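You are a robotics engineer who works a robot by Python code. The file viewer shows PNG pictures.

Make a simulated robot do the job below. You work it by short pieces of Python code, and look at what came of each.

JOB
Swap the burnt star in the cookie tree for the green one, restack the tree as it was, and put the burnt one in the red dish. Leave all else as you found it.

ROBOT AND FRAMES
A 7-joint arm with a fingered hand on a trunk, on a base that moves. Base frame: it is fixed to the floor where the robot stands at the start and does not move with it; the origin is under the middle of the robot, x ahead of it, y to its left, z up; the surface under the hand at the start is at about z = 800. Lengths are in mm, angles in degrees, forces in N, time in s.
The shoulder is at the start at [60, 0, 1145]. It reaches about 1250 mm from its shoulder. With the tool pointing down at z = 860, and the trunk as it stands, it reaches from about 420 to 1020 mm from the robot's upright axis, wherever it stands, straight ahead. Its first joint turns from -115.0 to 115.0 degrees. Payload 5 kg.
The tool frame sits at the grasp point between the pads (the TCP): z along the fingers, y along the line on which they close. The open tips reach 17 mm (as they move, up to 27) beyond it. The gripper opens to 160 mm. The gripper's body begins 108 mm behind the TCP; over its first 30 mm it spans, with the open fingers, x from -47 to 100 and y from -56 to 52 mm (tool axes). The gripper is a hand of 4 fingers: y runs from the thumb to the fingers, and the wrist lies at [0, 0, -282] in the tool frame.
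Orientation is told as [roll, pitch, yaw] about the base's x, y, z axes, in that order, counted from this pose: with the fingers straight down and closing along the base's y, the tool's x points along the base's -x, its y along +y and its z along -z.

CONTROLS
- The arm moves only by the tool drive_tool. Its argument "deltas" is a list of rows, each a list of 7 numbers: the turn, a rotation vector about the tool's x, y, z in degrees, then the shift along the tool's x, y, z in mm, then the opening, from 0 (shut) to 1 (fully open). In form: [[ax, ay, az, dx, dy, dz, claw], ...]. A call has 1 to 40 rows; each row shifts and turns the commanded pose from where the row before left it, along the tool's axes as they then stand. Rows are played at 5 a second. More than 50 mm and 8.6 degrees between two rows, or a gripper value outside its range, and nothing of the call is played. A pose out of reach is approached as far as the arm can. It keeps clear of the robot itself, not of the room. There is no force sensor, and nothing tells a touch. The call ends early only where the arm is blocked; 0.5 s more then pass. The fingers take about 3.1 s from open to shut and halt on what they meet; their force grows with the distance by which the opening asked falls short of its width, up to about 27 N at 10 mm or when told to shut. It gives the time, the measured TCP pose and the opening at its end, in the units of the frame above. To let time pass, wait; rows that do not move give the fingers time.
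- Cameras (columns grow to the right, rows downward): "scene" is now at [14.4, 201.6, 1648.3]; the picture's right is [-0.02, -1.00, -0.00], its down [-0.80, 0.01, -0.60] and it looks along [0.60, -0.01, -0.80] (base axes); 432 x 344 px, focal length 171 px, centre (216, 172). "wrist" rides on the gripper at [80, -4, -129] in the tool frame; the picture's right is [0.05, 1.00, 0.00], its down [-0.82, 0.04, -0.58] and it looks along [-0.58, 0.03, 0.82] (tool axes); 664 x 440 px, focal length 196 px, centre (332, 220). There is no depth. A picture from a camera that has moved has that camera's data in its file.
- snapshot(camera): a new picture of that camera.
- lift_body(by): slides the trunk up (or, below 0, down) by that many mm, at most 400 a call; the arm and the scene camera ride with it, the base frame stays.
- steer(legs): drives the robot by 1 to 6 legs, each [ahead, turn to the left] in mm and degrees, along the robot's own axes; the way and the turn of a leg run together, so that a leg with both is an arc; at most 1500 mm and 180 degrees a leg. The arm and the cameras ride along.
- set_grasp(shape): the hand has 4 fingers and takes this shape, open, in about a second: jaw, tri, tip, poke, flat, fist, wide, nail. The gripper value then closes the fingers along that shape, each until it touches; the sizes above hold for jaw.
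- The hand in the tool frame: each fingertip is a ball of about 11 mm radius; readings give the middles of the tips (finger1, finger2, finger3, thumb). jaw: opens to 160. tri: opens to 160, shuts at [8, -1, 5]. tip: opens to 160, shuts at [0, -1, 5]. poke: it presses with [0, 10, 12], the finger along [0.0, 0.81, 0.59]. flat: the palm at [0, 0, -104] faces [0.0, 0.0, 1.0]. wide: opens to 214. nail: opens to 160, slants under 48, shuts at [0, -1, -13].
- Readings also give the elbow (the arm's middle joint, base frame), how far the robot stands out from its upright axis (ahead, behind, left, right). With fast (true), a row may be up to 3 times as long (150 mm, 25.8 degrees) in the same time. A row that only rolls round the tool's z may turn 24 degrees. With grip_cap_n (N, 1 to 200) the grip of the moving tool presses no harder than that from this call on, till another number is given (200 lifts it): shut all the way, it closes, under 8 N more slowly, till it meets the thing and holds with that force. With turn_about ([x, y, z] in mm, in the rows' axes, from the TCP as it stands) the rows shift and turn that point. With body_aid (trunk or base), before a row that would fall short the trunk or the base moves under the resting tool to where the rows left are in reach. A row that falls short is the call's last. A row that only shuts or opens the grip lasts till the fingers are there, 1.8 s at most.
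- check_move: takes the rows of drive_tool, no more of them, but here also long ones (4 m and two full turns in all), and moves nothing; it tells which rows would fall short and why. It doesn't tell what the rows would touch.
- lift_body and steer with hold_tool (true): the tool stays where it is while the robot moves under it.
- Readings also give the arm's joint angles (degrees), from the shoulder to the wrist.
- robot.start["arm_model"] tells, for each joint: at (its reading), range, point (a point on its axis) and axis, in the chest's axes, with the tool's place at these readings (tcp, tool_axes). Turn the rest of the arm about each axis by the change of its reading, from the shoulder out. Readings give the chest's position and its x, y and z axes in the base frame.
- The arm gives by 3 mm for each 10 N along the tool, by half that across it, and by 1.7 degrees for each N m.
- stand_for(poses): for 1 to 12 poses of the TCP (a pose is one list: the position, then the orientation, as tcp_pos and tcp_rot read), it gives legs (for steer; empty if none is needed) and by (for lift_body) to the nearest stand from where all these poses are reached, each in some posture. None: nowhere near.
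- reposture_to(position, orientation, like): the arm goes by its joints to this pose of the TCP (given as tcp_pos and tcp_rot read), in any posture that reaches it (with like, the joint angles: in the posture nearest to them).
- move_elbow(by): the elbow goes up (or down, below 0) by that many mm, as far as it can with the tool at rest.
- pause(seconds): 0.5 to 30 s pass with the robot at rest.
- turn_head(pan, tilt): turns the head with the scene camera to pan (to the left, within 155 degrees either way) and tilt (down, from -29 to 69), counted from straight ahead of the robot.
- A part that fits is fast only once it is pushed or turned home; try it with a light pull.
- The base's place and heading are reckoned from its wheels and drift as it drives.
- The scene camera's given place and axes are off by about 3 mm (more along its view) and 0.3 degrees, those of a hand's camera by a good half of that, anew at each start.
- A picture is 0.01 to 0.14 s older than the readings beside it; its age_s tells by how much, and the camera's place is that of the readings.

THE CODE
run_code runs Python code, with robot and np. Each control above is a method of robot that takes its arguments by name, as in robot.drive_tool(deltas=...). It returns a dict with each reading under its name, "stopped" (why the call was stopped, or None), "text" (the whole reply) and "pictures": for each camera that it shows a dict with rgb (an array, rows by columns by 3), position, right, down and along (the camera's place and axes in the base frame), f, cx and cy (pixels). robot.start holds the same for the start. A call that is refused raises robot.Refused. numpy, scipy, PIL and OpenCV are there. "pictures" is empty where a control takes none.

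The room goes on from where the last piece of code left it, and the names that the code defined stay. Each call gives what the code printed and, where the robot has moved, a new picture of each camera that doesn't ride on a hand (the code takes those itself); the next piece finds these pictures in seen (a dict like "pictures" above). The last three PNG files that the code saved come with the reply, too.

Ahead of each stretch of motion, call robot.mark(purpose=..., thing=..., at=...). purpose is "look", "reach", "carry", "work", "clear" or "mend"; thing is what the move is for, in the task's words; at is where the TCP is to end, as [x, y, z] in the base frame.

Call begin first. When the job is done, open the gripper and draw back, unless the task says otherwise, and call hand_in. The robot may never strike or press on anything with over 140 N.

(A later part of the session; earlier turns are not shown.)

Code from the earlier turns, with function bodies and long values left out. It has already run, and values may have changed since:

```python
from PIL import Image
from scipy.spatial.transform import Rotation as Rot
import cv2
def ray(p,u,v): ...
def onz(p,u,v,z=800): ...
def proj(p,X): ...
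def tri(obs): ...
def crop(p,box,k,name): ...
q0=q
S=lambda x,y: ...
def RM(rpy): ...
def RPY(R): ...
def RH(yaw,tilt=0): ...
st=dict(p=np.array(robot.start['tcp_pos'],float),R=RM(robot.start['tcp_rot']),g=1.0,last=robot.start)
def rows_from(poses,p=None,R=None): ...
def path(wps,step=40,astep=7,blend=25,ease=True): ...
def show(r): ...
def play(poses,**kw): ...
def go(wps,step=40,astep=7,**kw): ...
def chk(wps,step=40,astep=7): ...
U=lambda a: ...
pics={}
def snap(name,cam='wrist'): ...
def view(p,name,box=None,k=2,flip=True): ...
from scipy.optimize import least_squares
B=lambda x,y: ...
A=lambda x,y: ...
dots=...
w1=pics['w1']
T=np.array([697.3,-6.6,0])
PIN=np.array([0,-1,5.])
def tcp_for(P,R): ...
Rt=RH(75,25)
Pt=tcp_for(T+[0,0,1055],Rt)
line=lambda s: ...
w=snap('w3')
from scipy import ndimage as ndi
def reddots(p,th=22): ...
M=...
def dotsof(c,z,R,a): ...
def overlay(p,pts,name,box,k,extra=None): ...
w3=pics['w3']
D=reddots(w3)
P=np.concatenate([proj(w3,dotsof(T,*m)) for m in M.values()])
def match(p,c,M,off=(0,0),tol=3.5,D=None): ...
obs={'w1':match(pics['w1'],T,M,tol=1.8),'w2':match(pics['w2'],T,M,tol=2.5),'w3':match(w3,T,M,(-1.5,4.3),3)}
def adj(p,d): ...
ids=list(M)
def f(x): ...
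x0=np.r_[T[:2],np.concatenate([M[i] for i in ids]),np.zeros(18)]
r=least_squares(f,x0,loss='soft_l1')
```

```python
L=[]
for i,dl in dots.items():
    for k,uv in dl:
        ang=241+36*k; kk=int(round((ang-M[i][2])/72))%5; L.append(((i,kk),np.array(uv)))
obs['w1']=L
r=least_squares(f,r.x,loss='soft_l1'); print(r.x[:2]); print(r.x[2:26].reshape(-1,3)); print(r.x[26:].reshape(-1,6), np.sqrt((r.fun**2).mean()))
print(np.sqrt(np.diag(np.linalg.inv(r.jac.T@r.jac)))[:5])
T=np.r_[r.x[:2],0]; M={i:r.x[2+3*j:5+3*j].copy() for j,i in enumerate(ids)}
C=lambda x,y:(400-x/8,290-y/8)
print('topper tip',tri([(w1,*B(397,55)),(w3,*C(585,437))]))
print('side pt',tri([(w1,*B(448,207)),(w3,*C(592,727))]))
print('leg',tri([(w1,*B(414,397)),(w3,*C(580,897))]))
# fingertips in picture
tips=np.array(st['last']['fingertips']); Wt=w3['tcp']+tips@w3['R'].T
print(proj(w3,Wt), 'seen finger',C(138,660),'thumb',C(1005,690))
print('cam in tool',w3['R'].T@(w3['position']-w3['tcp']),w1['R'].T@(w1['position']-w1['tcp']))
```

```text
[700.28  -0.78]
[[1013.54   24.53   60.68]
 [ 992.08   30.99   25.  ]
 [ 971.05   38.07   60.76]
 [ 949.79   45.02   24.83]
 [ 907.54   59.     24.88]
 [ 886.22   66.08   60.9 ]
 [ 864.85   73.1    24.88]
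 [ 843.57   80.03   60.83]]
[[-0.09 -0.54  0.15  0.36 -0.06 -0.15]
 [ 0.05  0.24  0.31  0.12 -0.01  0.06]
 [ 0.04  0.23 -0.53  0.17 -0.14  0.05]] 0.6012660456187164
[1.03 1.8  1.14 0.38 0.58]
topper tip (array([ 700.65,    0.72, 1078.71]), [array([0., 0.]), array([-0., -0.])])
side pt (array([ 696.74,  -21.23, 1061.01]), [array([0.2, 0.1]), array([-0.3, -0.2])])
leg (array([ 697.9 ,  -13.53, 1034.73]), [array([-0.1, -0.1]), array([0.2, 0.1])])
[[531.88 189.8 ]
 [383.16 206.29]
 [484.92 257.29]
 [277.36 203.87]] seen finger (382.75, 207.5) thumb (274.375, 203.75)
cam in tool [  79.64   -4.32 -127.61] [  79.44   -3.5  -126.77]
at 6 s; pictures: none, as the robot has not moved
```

```python
T=np.array([700.4,-0.1,0])
def here(): return np.array(st['last']['tcp_pos']),RM(st['last']['tcp_rot'])
Pt=tcp_for(T+[0,0,1054],Rt)
off=here()[0]-st['p']
robot.mark(purpose='reach',thing='yellow topper of the cookie tree',at=list(map(float,Pt)))
P=Pt-off*0.8
play([(0.5*(P+st['p']),Rt,0.28),(P,Rt,0.2),(P,Rt,0.0),(P,Rt,0.0),(P,Rt,0.0)],grip_cap_n=8)
w=snap('top_grip'); view(w,'b.png',(270,140,400,290),8)
```

```text
t 9.8 pos [699.9, -2.4, 1057.6] rot [0.2, -25.0, 74.8] w 7.0 stopped None
 tips [[30.5, 103.6, -0.7], [-0.7, 13.4, 5.7], [-30.1, 101.5, 1.5], [0.5, -14.6, 3.6]] 
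 joints [58.8, 43.3, 67.9, 106.7, -20.5, 48.4, -152.4] elbow [280.2, -283.5, 1497.0] chest [0.4, 0.1, 1146.0]
 err [ 0.22  0.59 -0.48] [ 0.05  0.18 -0.12]
at 10 s; pictures: scene, b.png
```

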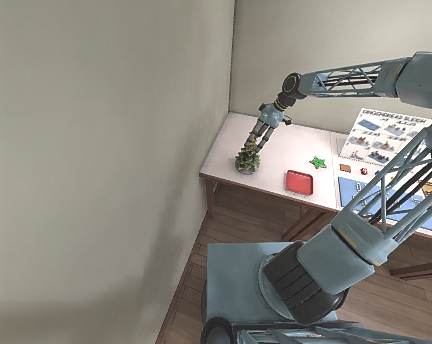

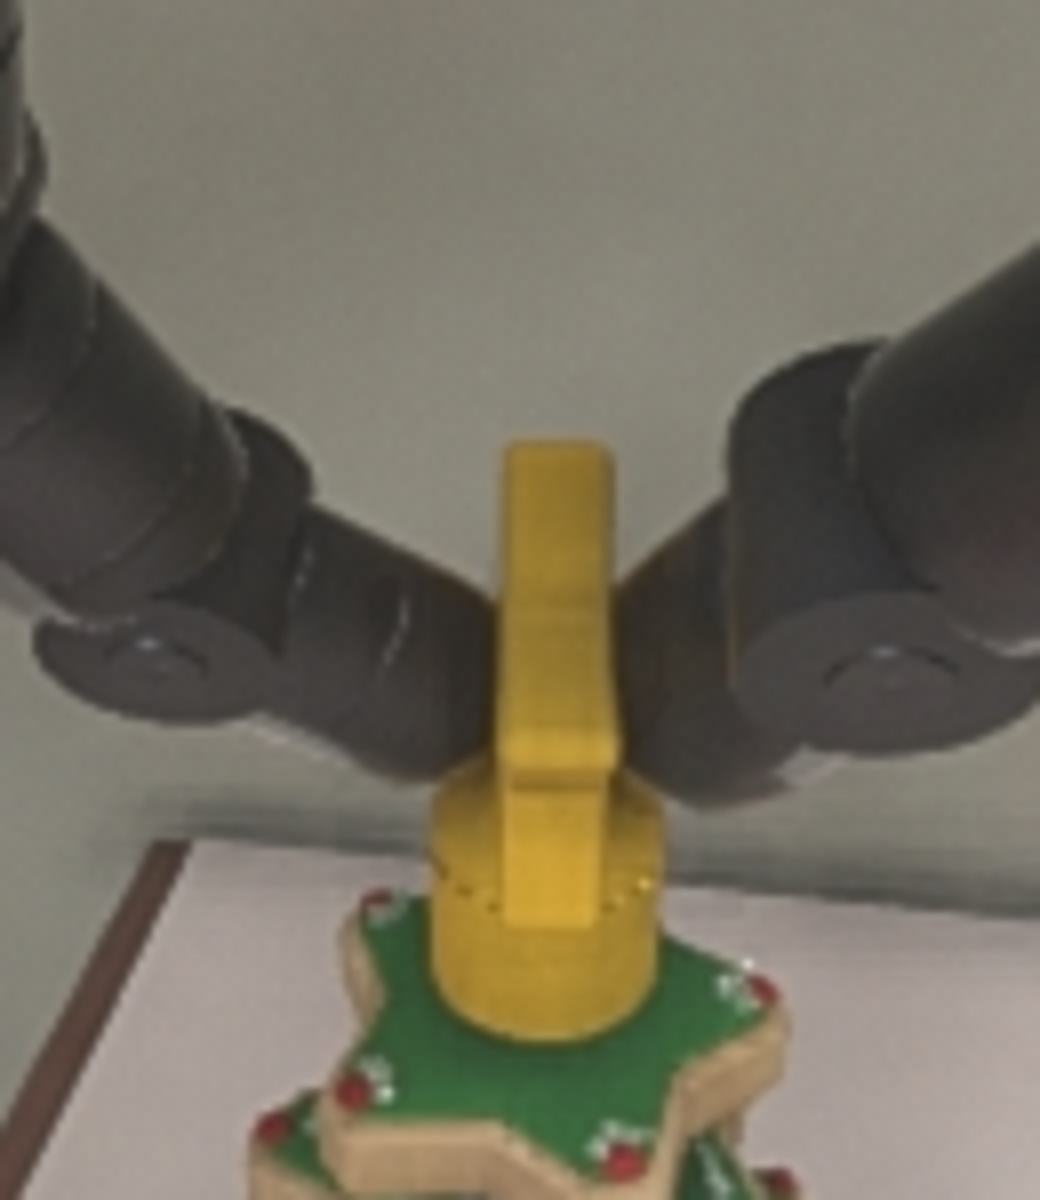

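```python
rec={'top':dict(p=st['p'].copy(),R=st['R'].copy(),meas=here())}
robot.mark(purpose='carry',thing='yellow topper, off the tree to the table',at=list(map(float,line(255)+[0,0,840])))
go([(st['p']+[0,0,15],None,0,5),(st['p']+[0,0,45],None,0,10)])
w=snap('top_up'); view(w,'a.png'); view(w,'b.png',(270,90,400,250),8)
```

```text
t 11.4 pos [700.8, -1.5, 1103.5] rot [0.0, -25.1, 74.9] w 7.0 stopped None
 tips [[30.2, 95.1, 3.6], [-0.7, 13.4, 5.7], [-29.9, 94.1, 5.4], [0.4, -15.7, 4.5]] 
 joints [60.5, 41.0, 71.0, 104.5, -18.4, 52.6, -152.4] elbow [261.4, -274.7, 1509.9] chest [0.5, 0.1, 1145.9]
 err [1.12 1.49 0.42] [ 0.1  -0.03 -0.1 ]
at 11 s; pictures: scene, a.png, b.png
```

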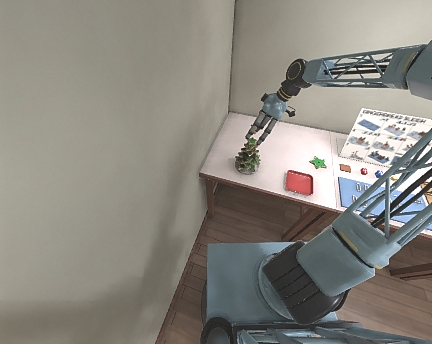

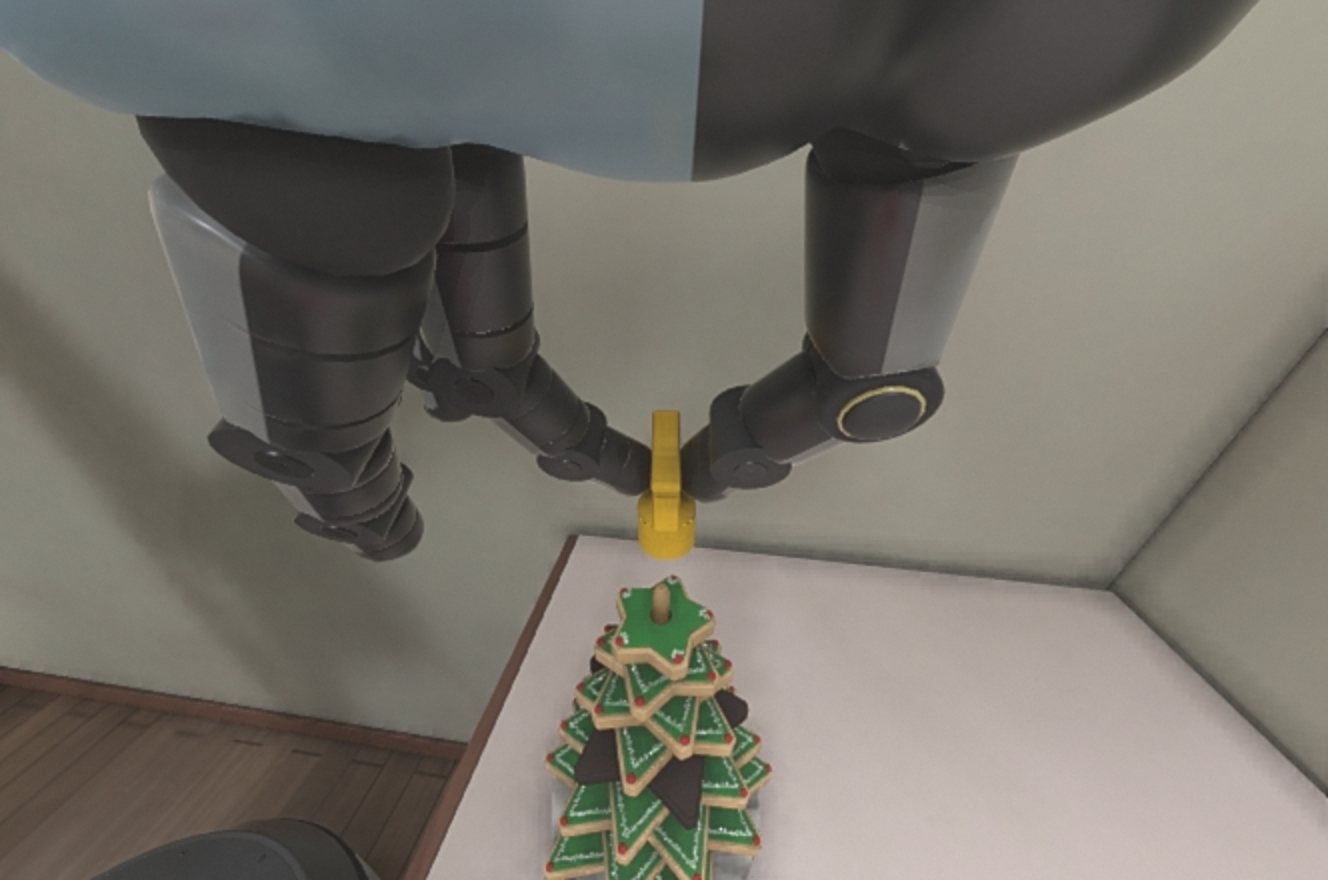

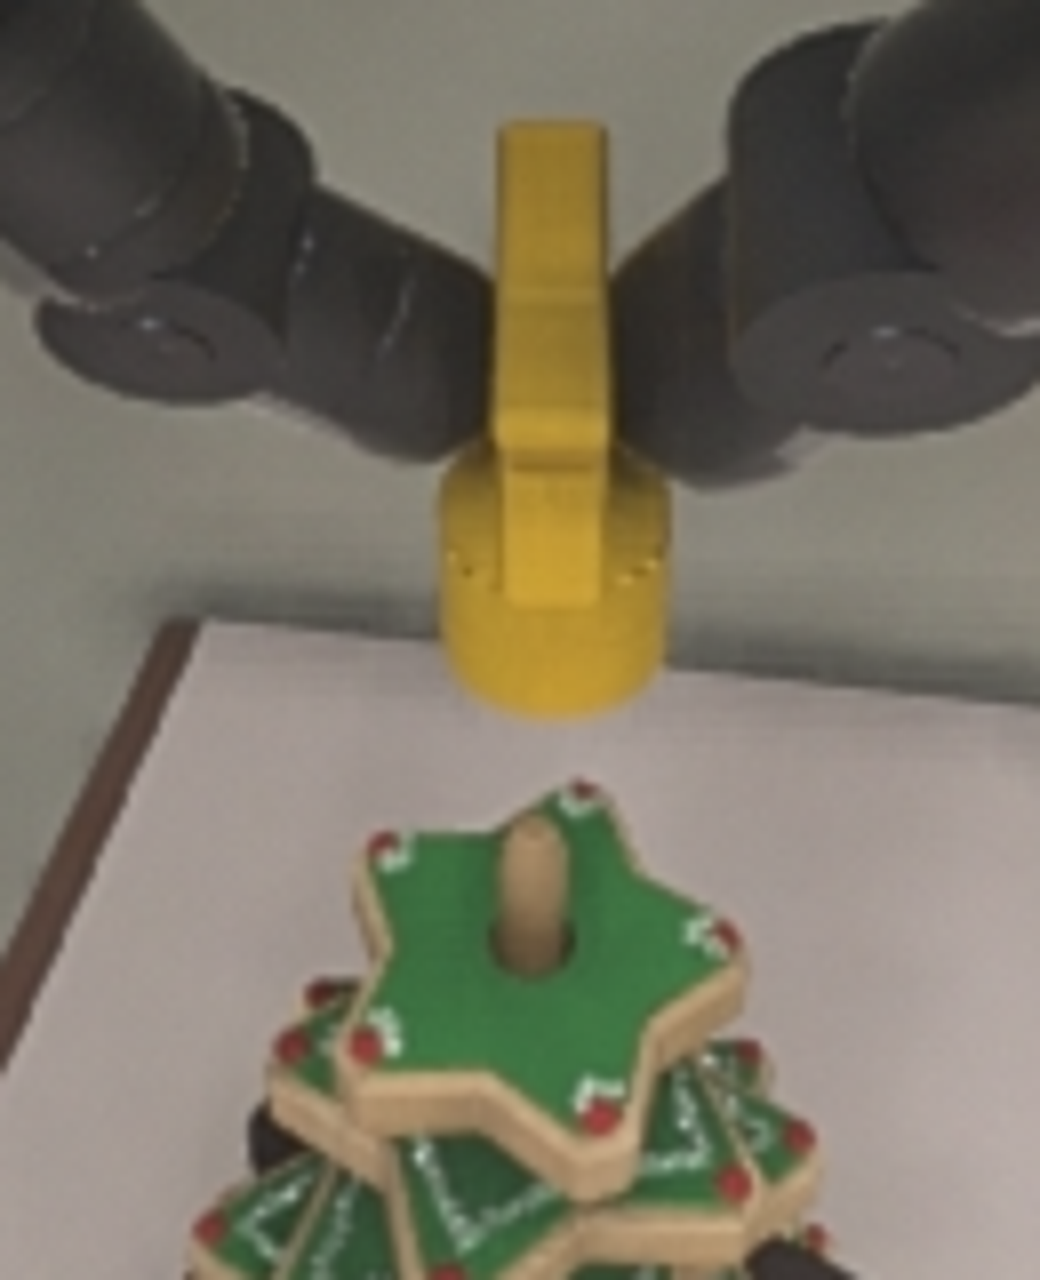

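```python
def locate(p,M,c=None,tol=4,verbose=True):
    """refine camera pose of picture p against the tree's dots"""
    c=T if c is None else c
    D=reddots(p); d=np.zeros(6)
    for t in (tol,2.0):
        L=match(adj(p,d),c,M,tol=t,D=D)
        g=lambda d:np.r_[np.concatenate([(proj(adj(p,d),dotsof(c,*M[i])[k])-uv)/0.3 for (i,k),uv in L]),d[:3]/1.0,d[3:]/0.2]
        r=least_squares(g,d,loss='soft_l1'); d=r.x
    if verbose: print('n',len(L),'adj',d,'rms',np.sqrt((r.fun**2).mean()))
    return adj(p,d),d
E=lambda x,y:(400-x/8,250-y/8)
tu,_=locate(pics['top_up'],M); w3a,_=locate(w3,M); tg,_=locate(pics['top_grip'],M)
def onaxis(p,u,v,c=None):
    c=T if c is None else c
    o,d=ray(p,u,v); t=((c[:2]-o[:2])@d[:2])/(d[:2]@d[:2]); return o+d*t
print('rod tip',onaxis(tu,*E(536,822)),'rod base',onaxis(tu,*E(532,940)))
print('hole edges',onz(tu,*E(489,938),1012.5),onz(tu,*E(576,940),1012.5),onz(tu,*E(530,979),1012.5))
print('rod edges',onz(tu,*E(499,880),1021),onz(tu,*E(568,880),1021))
for nm,p,uv in (('w1',w1,B(380,526)),('w3',w3a,C(572,1010)),('tg',tg,C(548,1043))):
    o,d=ray(p,*uv); dd=d[:2]/np.linalg.norm(d[:2]); print('sleeve bottom',nm,onaxis(p,*uv,T-11.5*np.r_[dd,0]))
print('sleeve width',onaxis(w3a,*C(458,850)),onaxis(w3a,*C(686,850)))
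F=lambda x,y:(664-x/2,440-y/2)
print('corner c1',tri([(q0,1226/2,461/2),(w1,*F(539,466)),(w3,*C(207,832)),(pics['top_up'],*E(207,622))]))
print('corner c2',tri([(w1,*F(930,452)),(w3,*F(1132,561)),(pics['top_up'],*F(1113,591))]))
view(q0,'a.png',(590,210,640,250),16,False); view(w1,'b.png',(375,190,415,225),20); view(w3,'c.png',(355,165,395,200),20)
```

```text
n 25 adj [ 0.27  1.51 -0.59  0.19 -0.13  0.03] rms 0.5043470104568111
n 23 adj [ 0.14  0.85 -0.53  0.18 -0.14  0.05] rms 0.37868580231748206
n 23 adj [-0.52  2.07 -0.91  0.18 -0.03  0.01] rms 0.46571045288370405
rod tip [ 700.59   -0.15 1034.58] rod base [ 700.5    -0.12 1013.24]
hole edges [ 695.42    1.75 1012.5 ] [ 706.01   -0.68 1012.5 ] [ 699.27   -4.82 1012.5 ]
rod edges [ 696.93    3.32 1021.  ] [ 705.27    1.64 1021.  ]
sleeve bottom w1 [ 694.88  -10.19 1015.71]
sleeve bottom w3 [ 698.27  -11.43 1018.03]
sleeve bottom tg [ 698.4   -11.45 1017.83]
sleeve width [ 688.34    1.87 1030.46] [ 712.1    -4.34 1031.8 ]
corner c1 (array([650.03, 300.91, 796.11]), [array([-2.3, -0.3]), array([-0.1,  0.3]), array([0.3, 0.2]), array([0.5, 0.6])])
corner c2 (array([1274.76,   77.41,  797.67]), [array([-5.2,  1.3]), array([4.7, 0. ]), array([5. , 0.5])])
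at 11 s; pictures: a.png, b.png, c.png
```

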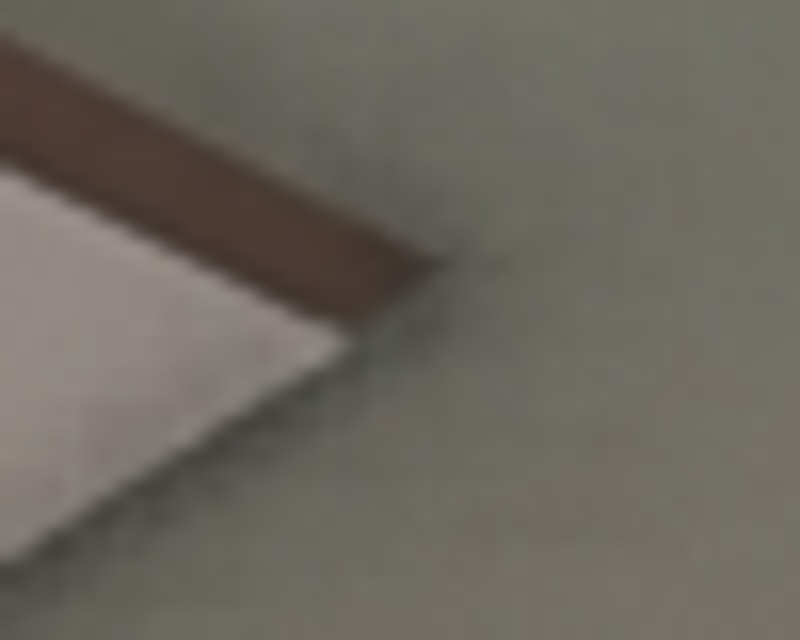

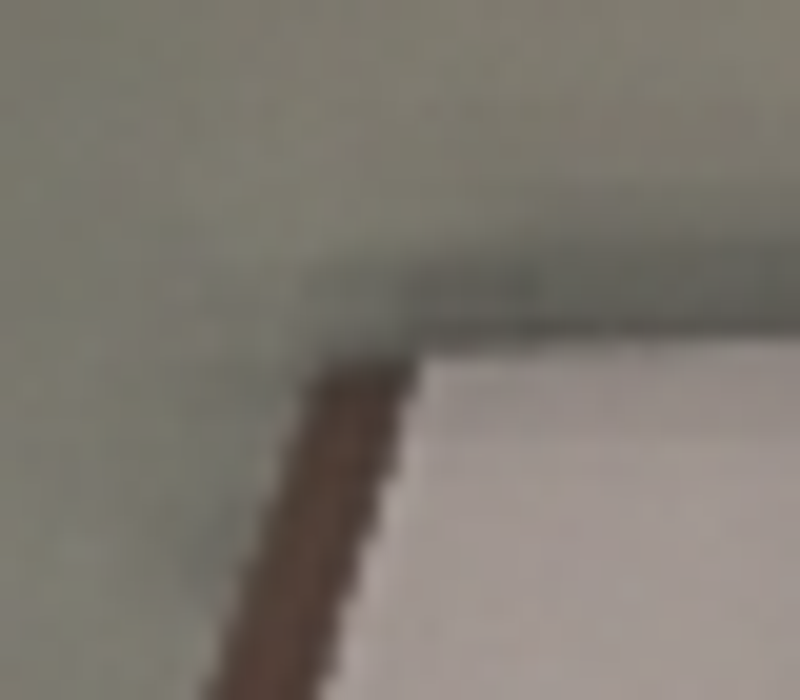

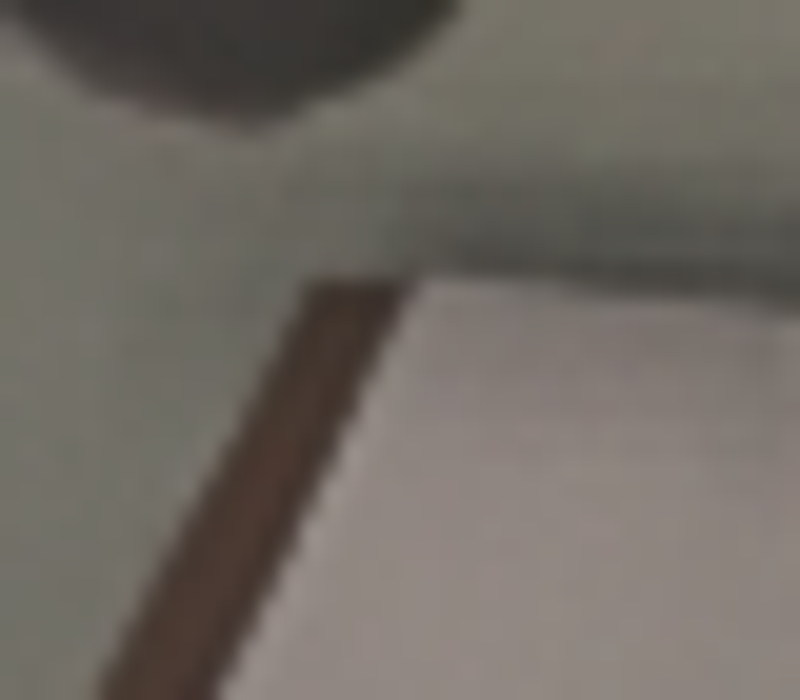

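```python
def smooth(poses,n=1):
    """round the corners of a sampled path (ends fixed)"""
    P=np.array([st['p']]+[p[0] for p in poses])
    for _ in range(n):
        Q=P.copy(); Q[1:-1]=0.25*P[:-2]+0.5*P[1:-1]+0.25*P[2:]; P=Q
    return [(P[i+1],p[1],p[2]) for i,p in enumerate(poses)]
Rp=RH(25,25)
spot={'top':line(250)}
Pd=tcp_for(spot['top']+[0,0,835],Rp)
robot.mark(purpose='carry',thing='yellow topper, off the tree to the table',at=list(map(float,Pd)))
play(smooth(path([(T+[110,-45,1090],RH(58,25),0,35),(Pd+[0,0,75],Rp,0,42),(Pd+[0,0,25],Rp,0,25),(Pd+[0,0,7],Rp,0,9)])))
w=snap('top_low'); view(w,'a.png'); view(w,'b.png',(270,130,400,260),8)
```

```text
t 14.9 pos [1024.3, -105.9, 848.0] rot [0.2, -25.0, 24.8] w 6.9 stopped None
 tips [[29.7, 93.6, 4.3], [-0.7, 13.4, 5.7], [-29.9, 94.1, 5.4], [0.4, -15.7, 4.5]] 
 joints [26.9, 68.4, 35.6, 60.9, -26.7, 37.6, -113.9] elbow [498.4, -193.8, 1295.5] chest [0.5, 0.1, 1146.0]
 err [0.35 1.51 1.47] [ 0.16  0.08 -0.12]
at 15 s; pictures: scene, a.png, b.png
```

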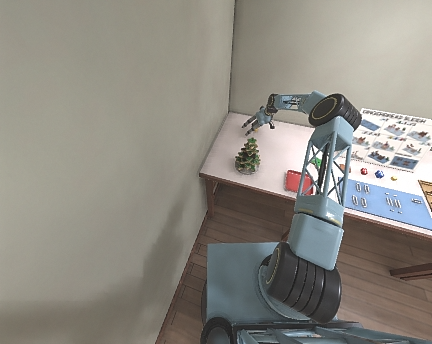

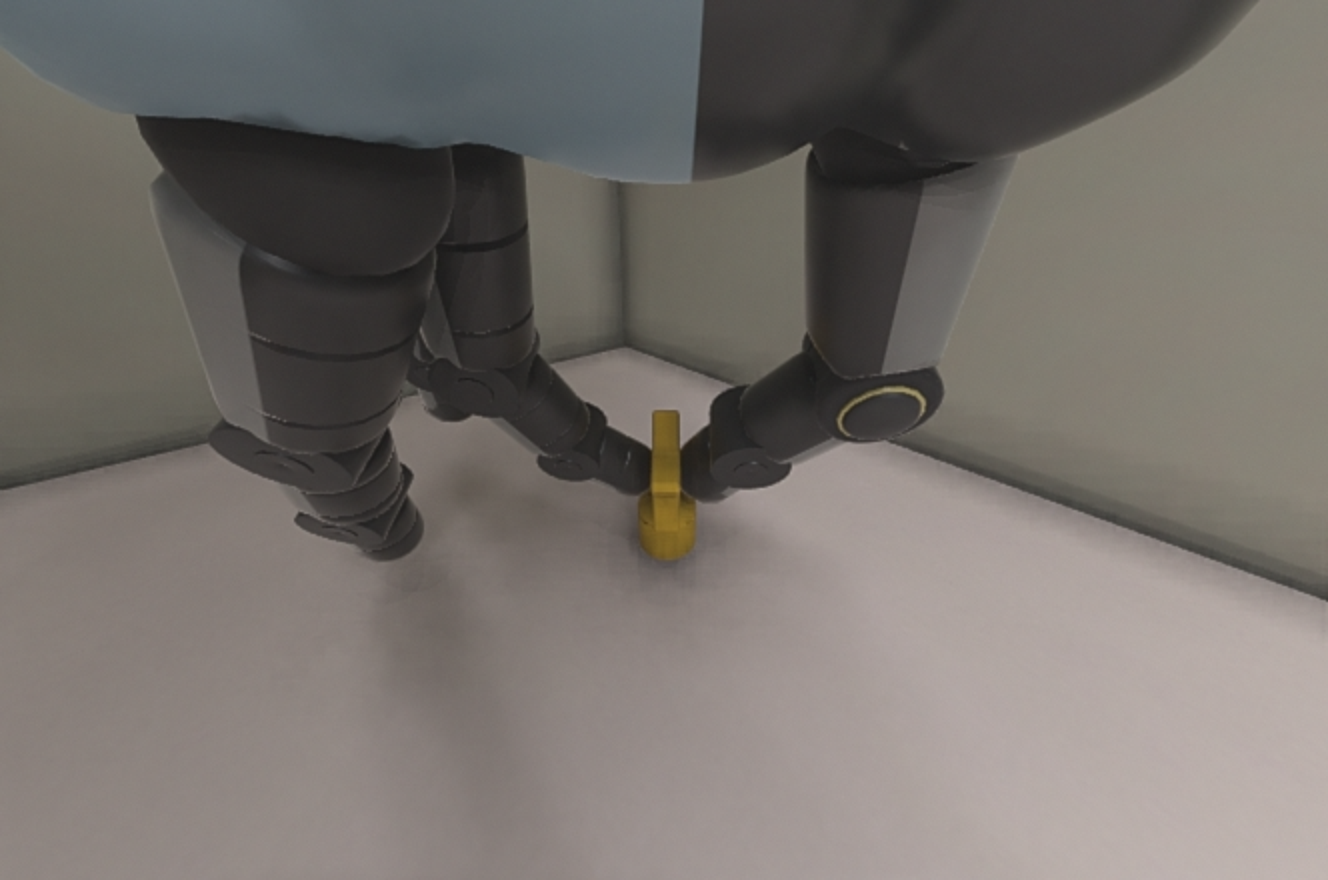

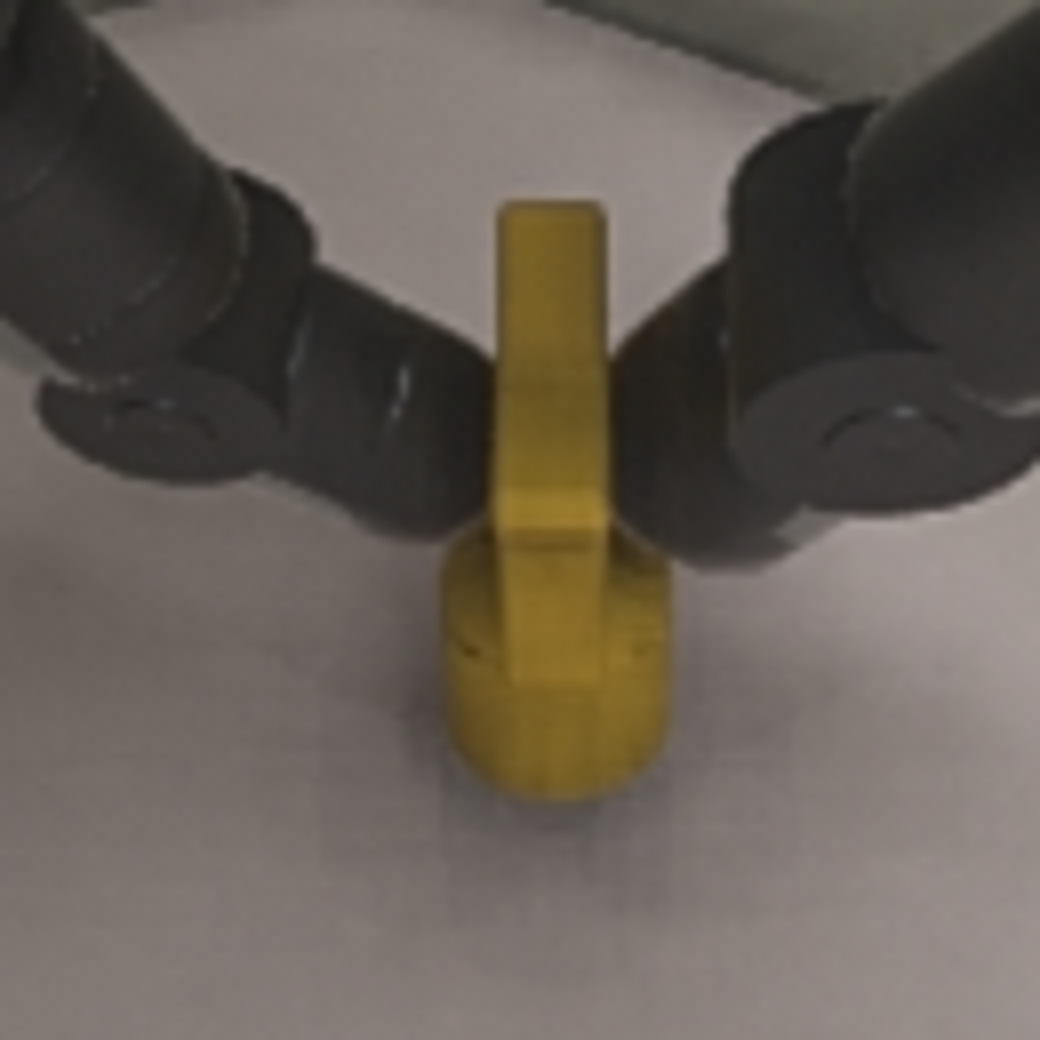

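```python
X,e=tri([(pics['top_low'],*F(626,347)),(w3,*F(1132,561)),(pics['top_up'],*F(1113,591))]);print('corner',X,e)
go([(Pd+[0,0,-1.5],Rp,0,3)])
w=snap('top_down'); view(w,'b.png',(270,130,400,260),8)
def yellow_stats(p,box=(300,130,365,260)):
    a=p['rgb'][box[1]:box[3],box[0]:box[2]].astype(float); m=np.clip(((a[...,0]-a[...,2])/(a[...,0]+1)-0.25)/0.3,0,1)
    yy,xx=np.mgrid[box[1]:box[3],box[0]:box[2]]+.5
    rows=m.sum(1); nz=np.nonzero(rows>3)[0]
    lo=slice(nz[0],nz[0]+22); hi=slice(nz[-1]-20,nz[-1]+1)
    return np.array([(m[lo]*xx[lo]).sum()/m[lo].sum(),(m[hi]*xx[hi]).sum()/m[hi].sum(),(m*yy).sum()/m.sum(),box[1]+nz[0],box[1]+nz[-1],m.sum()])
for n in('top_grip','top_up','top_low','top_down'): print(n,yellow_stats(pics[n],(310,155,352,245)))
```

```text
corner [1275.43   71.58  803.  ] [array([-0.4,  0.4]), array([ 0.1, -0.2]), array([0.7, 0.1])]
t 15.9 pos [1024.7, -105.9, 842.7] rot [0.0, -25.2, 24.8] w 6.5 stopped None
 tips [[29.7, 93.6, 4.3], [0.0, 12.3, 6.6], [-29.9, 94.1, 5.4], [0.4, -15.7, 4.5]] 
 joints [26.9, 68.9, 35.5, 60.8, -26.8, 37.2, -113.9] elbow [497.5, -196.2, 1292.7] chest [0.2, 0.1, 1146.1]
 err [0.75 1.51 4.67] [ 0.08 -0.18 -0.2 ]
top_grip [ 332.09  330.28  191.63  159.    234.   1603.98]
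top_up [ 330.69  330.8   192.61  160.    234.   1526.61]
top_low [ 330.33  330.81  192.41  160.    234.   1481.75]
top_down [ 330.75  329.46  192.87  161.    234.   1447.01]
at 16 s; pictures: scene, b.png
```

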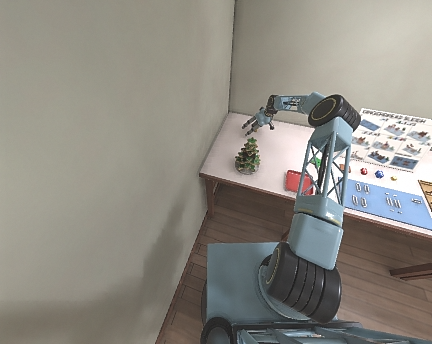

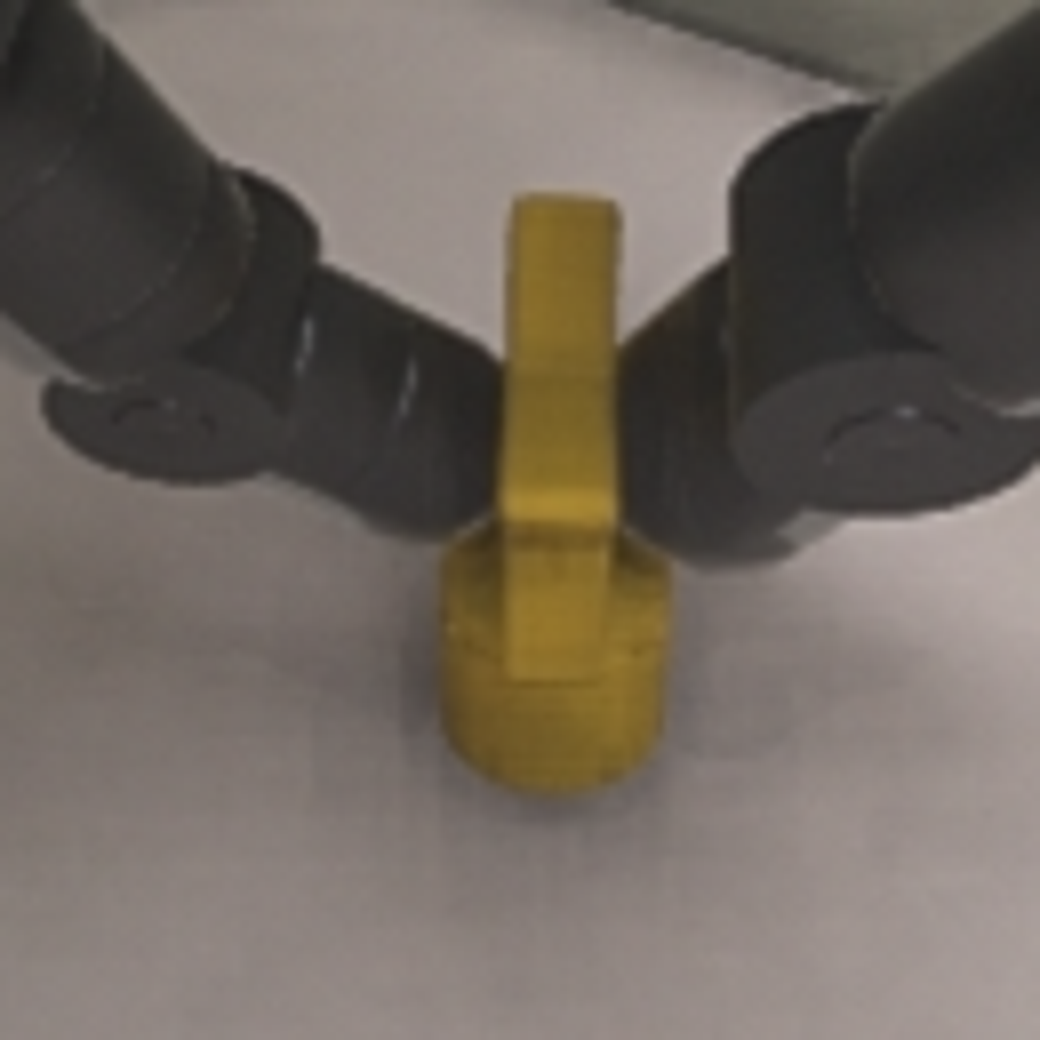

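```python
def polar(X): d=X[:2]-T[:2]; return np.round([np.hypot(*d),np.degrees(np.arctan2(d[1],d[0]))%360,X[2]],1)
for xy in [(487,1073),(648,1022),(392,945),(638,870),(505,832),(590,1160),(348,1085),(745,965)]: print(xy,polar(onz(tu,*E(*xy),1012)))
Xn=onz(tu,*E(590,1160),1012); print('bottom of point',onaxis(tu,*E(588,1198),Xn))
Xn=onz(tu,*E(487,1073),1012); print('bottom of notch',onaxis(tu,*E(487,1122),Xn))
w1a,_=locate(w1,M,tol=2.5) if False else (adj(w1,r.x[26:32]) if hasattr(r,'x') else w1,0)
for i,z,pts in [(2,990.6,[B(445,727),B(295,717),B(370,760)]),(3,969.5,[B(365,868),B(200,880)]),(4,948.3,[A(432,92),A(662,102),A(543,178)]),(6,906,[A(398,352),A(688,375),A(535,512)])]:
    print(i,[polar(onz(w1a,*uv,z)) for uv in pts])
Xn=onz(w1a,*A(543,178),948.3); print(onaxis(w1a,*A(543,240),Xn))
# topper's lateral place in the tool
p=pics['top_low']; o,d=ray(p,330.6,205); print(p['R'].T@(o+d*155-p['tcp']))
view(pics['top_up'],'a.png',(270,40,400,160),9)
```

```text
(487, 1073) [  17.3  241.  1012. ]
(648, 1022) [  17.2  312.3 1012. ]
(392, 945) [  17.3  167.9 1012. ]
(638, 870) [  18.1   27.3 1012. ]
(505, 832) [  17.7   89.5 1012. ]
(590, 1160) [  27.3  271.8 1012. ]
(348, 1085) [  27.7  208.9 1012. ]
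(745, 965) [  26.6  343.  1012. ]
bottom of point [ 701.31  -27.4  1004.66]
bottom of notch [ 692.04  -15.26 1002.46]
2 [array([ 25.8, 267.2, 990.6]), array([ 23.8, 213.9, 990.6]), array([ 37.5, 241.7, 990.6])]
3 [array([ 28.1, 241.8, 969.5]), array([ 41.7, 206.2, 969.5])]
4 [array([ 31. , 209.4, 948.3]), array([ 31.3, 271.7, 948.3]), array([ 48.4, 240.6, 948.3])]
6 [array([ 36. , 205.8, 906. ]), array([ 39.1, 275.2, 906. ]), array([ 63.2, 241.2, 906. ])]
[676.93 -42.41 938.8 ]
[ 0.21 -0.49  5.91]
at 16 s; pictures: a.png
```

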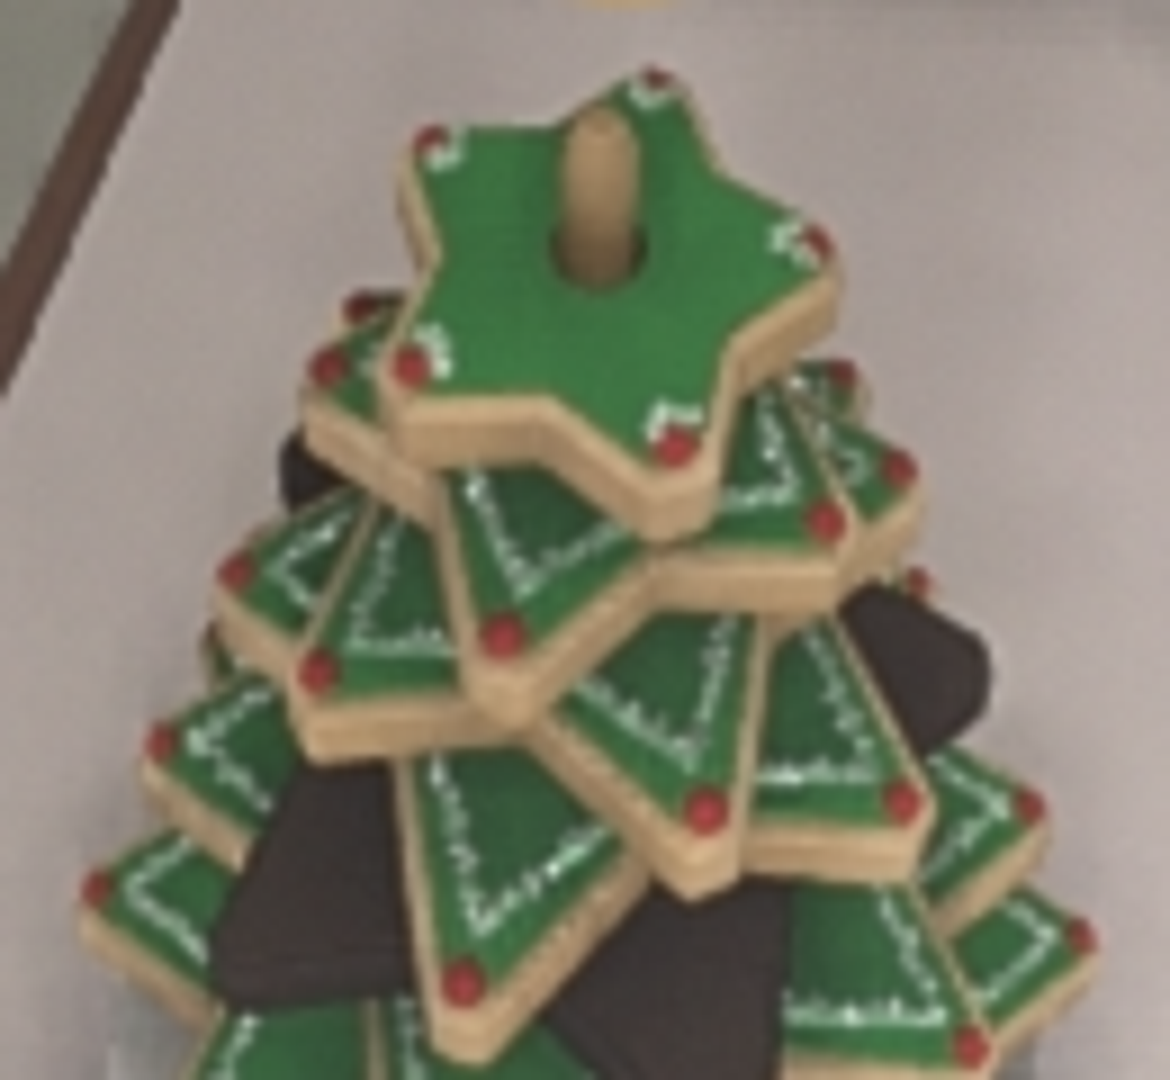

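```python
def curve(ctrl,R1,g1,vmax=42,v0=10,v1=7,acc=9,rspan=(0.1,0.8),gspan=(0.0,0.7),start=None):
    """Bezier from the present pose through control points, eased; turn and opening change on the way"""
    p0_,Ra,ga=(st['p'],st['R'],st['g']) if start is None else start
    Cp=np.array([p0_]+[np.array(c,float) for c in ctrl]); t=np.linspace(0,1,600)[:,None,None]
    Q=np.repeat(Cp[None],600,0)
    while Q.shape[1]>1: Q=Q[:,:-1]*(1-t)+Q[:,1:]*t
    Q=Q[:,0]; s=np.r_[0,np.cumsum(np.linalg.norm(np.diff(Q,axis=0),axis=1))]; Ltot=s[-1]
    rv=Rot.from_matrix(Ra.T@R1).as_rotvec()
    sm=lambda x,a,b:(lambda u:0.5*u+0.5*u*u*(3-2*u))(np.clip((x-a)/(b-a),0,1))
    n=2
    while True:
        v=np.minimum(np.minimum(v0+acc*np.arange(n),v1+acc*np.arange(n)[::-1]),vmax).astype(float)
        ss=np.cumsum(v)/v.sum()
        if v.sum()>=Ltot and np.degrees(np.linalg.norm(rv))*np.diff(np.r_[0,sm(ss,*rspan)]).max()<8: break
        n+=1
    return [(np.array([np.interp(x*Ltot,s,Q[:,j]) for j in range(3)]),Ra@Rot.from_rotvec(rv*sm(x,*rspan)).as_matrix(),ga+(g1-ga)*sm(x,*gspan)) for x in ss]
def clear_tree(poses,top,held=0):
    """least gap of the fingertips (and a held star) to the rod and to the stars from no. top down"""
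    best=(1e9,None)
    prev=(st['p'],st['R'],st['g'])
    for j,b in enumerate(poses):
        for t in (0.33,0.66,1):
            P=prev[0]*(1-t)+b[0]*t; R=b[1]; h=max(b[2]*80,held*0.6)+12
            pts=[(R@np.array(x)+P,11) for x in ([0,h,6],[0,-h,4],[30,124,-14],[-30,124,-14],[30,95,4],[-30,95,4],[0,70,-30],[0,-70,-30])]+[(R@np.array([80,-4,-129])+P,35)]
            for X,rr in pts:
                d=np.hypot(*(X[:2]-T[:2])); g=np.hypot(max(d-4,0),max(X[2]-1036,0))-rr
                for i in range(top,10): g=min(g,np.hypot(max(d-(21+7*i),0),max(X[2]-(1034.8-21.25*i),0))-rr)
                if g<best[0]: best=(round(g,1),j,np.round(X))
        prev=b
    return best
M[5]=np.array([928.7,52.0,60.8])
PSI=60.8
def rin(i): return 0.583*(M[i][1]+5.5)
def grasp_pose(c,zdot,i,psi,tilt,sign=None):
    d=rin(i)+11.8; sign=(-1 if i%2 else 1) if sign is None else sign
    R=RH(psi,tilt); return tcp_for(np.r_[c[:2],zdot-6.0]+sign*0.309*d*U(psi),R),R,2*0.951*d-22
rec['top'].update(pp=st['p']+[0,0,3.5],pR=st['R'].copy(),pmeas=here())
robot.mark(purpose='clear',thing='yellow topper',at=list(map(float,st['p']+[0,0,4])))
play([(st['p']+[0,0,3],Rp,0.0),(st['p']+[0,0,3],Rp,0.12),(st['p']+[0,0,3],Rp,0.3)])
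w=snap('top_rel'); view(w,'b.png',(270,130,400,260),6)
G1,Rg,wd=grasp_pose(T,M[1][0],1,PSI,15); print(G1,wd)
ps=curve([st['p']+[-25,-12,130],G1+[90,-50,130],G1+[0,0,130],G1+[0,0,18]],Rg,0.40)
print(len(ps),clear_tree(ps,1))
```

```text
t 18.4 pos [1025.1, -106.9, 841.8] rot [0.2, -25.0, 24.8] w 47.0 stopped None
 tips [[29.6, 121.3, -13.8], [0.5, 33.3, 5.6], [-30.1, 120.0, -10.2], [0.6, -35.5, 4.4]] 
 joints [26.8, 68.9, 35.5, 60.7, -26.8, 37.4, -113.9] elbow [498.4, -192.4, 1293.4] chest [0.6, 0.1, 1146.0]
 err [1.15 0.51 0.77] [ 0.16  0.08 -0.12]
[ 694.48   -8.65 1012.37] 33.74250207791858
16 (np.float64(9.6), 15, array([ 733.,  -29., 1027.]))
at 18 s; pictures: scene, b.png
```

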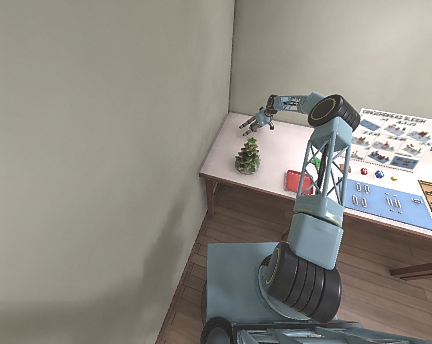

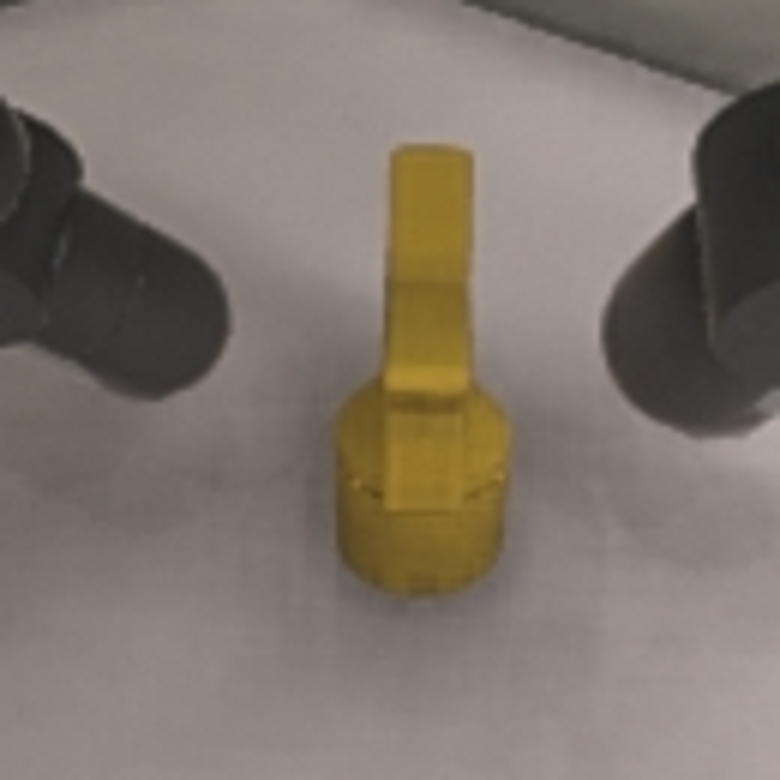

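```python
BIAS=np.array([0.4,1.0,0.4])   # reading minus command, on average
robot.mark(purpose='reach',thing='top (first) star of the tree',at=list(map(float,G1)))
ps=curve([st['p']+[-25,-12,130],G1+[90,-50,140],G1+[0,0,150],G1-BIAS],Rg,0.40,v1=5,acc=8)
print(clear_tree(ps,1)); play(ps)
CAMT=np.array([79.7,-3.8,-127.3])
def sub(M,top): return {i:m for i,m in M.items() if i>=top and (i!=5 or GREEN_ON)}
GREEN_ON=False
def tool_from_cam(p):
    """tool pose implied by a (refined) camera pose"""
    Rc=np.array([p['right'],p['down'],p['along']]).T; R=Rc@RCT.T
    return p['position']-R@CAMT,R
ks=[k for k in pics if 'tcp' in pics[k] and pics[k]['f']>190]
print(np.array([pics[k]['R'].T@(pics[k]['position']-pics[k]['tcp']) for k in ks]))
RCT=Rot.from_matrix([pics[k]['R'].T@np.array([pics[k]['right'],pics[k]['down'],pics[k]['along']]).T for k in ks]).mean().as_matrix()
CAMT=np.mean([pics[k]['R'].T@(pics[k]['position']-pics[k]['tcp']) for k in ks],0)
w=snap('s1_pre'); wa,_=locate(w,sub(M,1)); P,R=tool_from_cam(wa); print('tool by picture',P,RPY(R),'want',G1)
view(w,'a.png',(240,110,420,260),6)
```

```text
(np.float64(5.4), 17, array([ 733.,  -30., 1008.]))
t 22.4 pos [693.5, -8.0, 1012.1] rot [0.0, -15.3, 60.6] w 63.0 stopped None
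 tips [[29.6, 121.3, -13.8], [0.1, 42.2, 6.4], [-30.0, 120.7, -12.0], [0.1, -43.7, 4.0]] 
 joints [48.3, 35.9, 54.4, 110.6, -23.2, 41.3, -135.4] elbow [296.1, -212.0, 1534.0] chest [0.6, 0.1, 1146.0]
 err [-0.58  1.65  0.13] [ 0.26 -0.15 -0.2 ]
[[  79.44   -3.5  -126.77]
 [  79.48   -5.74 -126.35]
 [  79.64   -4.32 -127.61]
 [  79.37   -4.61 -128.39]
 [  80.27   -3.45 -128.48]
 [  79.92   -3.53 -126.99]
 [  81.37   -4.02 -126.37]
 [  79.44   -3.16 -127.09]]
n 22 adj [-0.11  0.97 -1.11  0.1  -0.15  0.06] rms 0.48811677827368494
tool by picture [ 695.41   -6.7  1011.43] [ -0.04 -15.37  60.72] want [ 694.48   -8.65 1012.37]
at 22 s; pictures: scene, a.png
```

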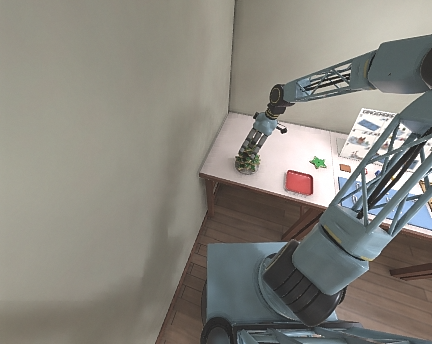

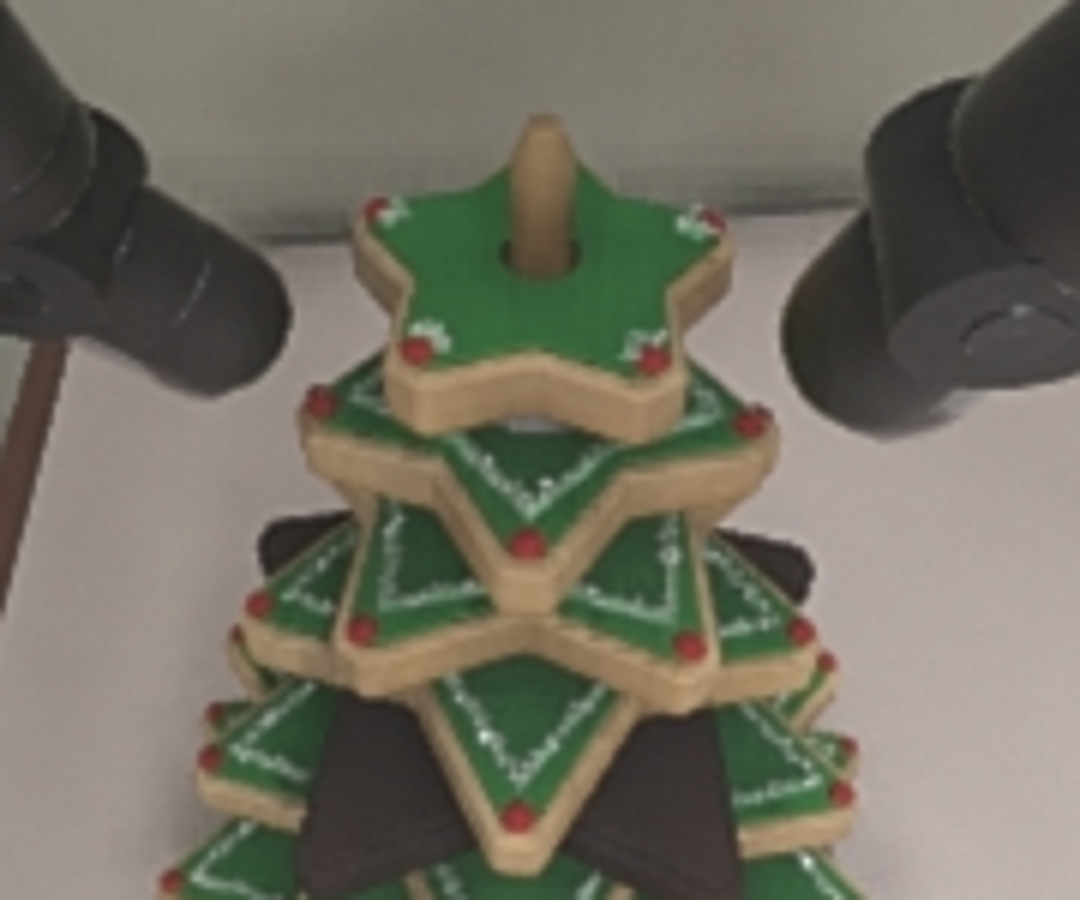

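```python
P=st['p']-0.8*U(PSI)+[0,0,0.5]
play([(P,Rg,0.27),(P,Rg,0.0),(P,Rg,0.0)],grip_cap_n=8)
w=snap('s1_grip'); view(w,'a.png',(240,110,420,260),6)
wa,_=locate(w,sub(M,2)); print(tool_from_cam(wa)[0])
```

```text
t 25.0 pos [694.3, -9.4, 1012.9] rot [-0.1, -15.3, 60.6] w 34.1 stopped None
 tips [[29.8, 107.4, -2.2], [-0.7, 26.9, 6.5], [-29.3, 106.6, -0.8], [-0.2, -29.3, 3.6]] 
 joints [48.5, 35.8, 54.5, 110.6, -23.1, 41.3, -135.5] elbow [293.5, -207.8, 1537.8] chest [0.5, 0.1, 1146.0]
 err [0.61 0.95 0.43] [ 0.21 -0.23 -0.23]
n 18 adj [ 0.73  1.32 -1.19  0.13 -0.15  0.08] rms 0.4578076071305249
[ 694.5    -7.89 1012.51]
at 25 s; pictures: scene, a.png
```

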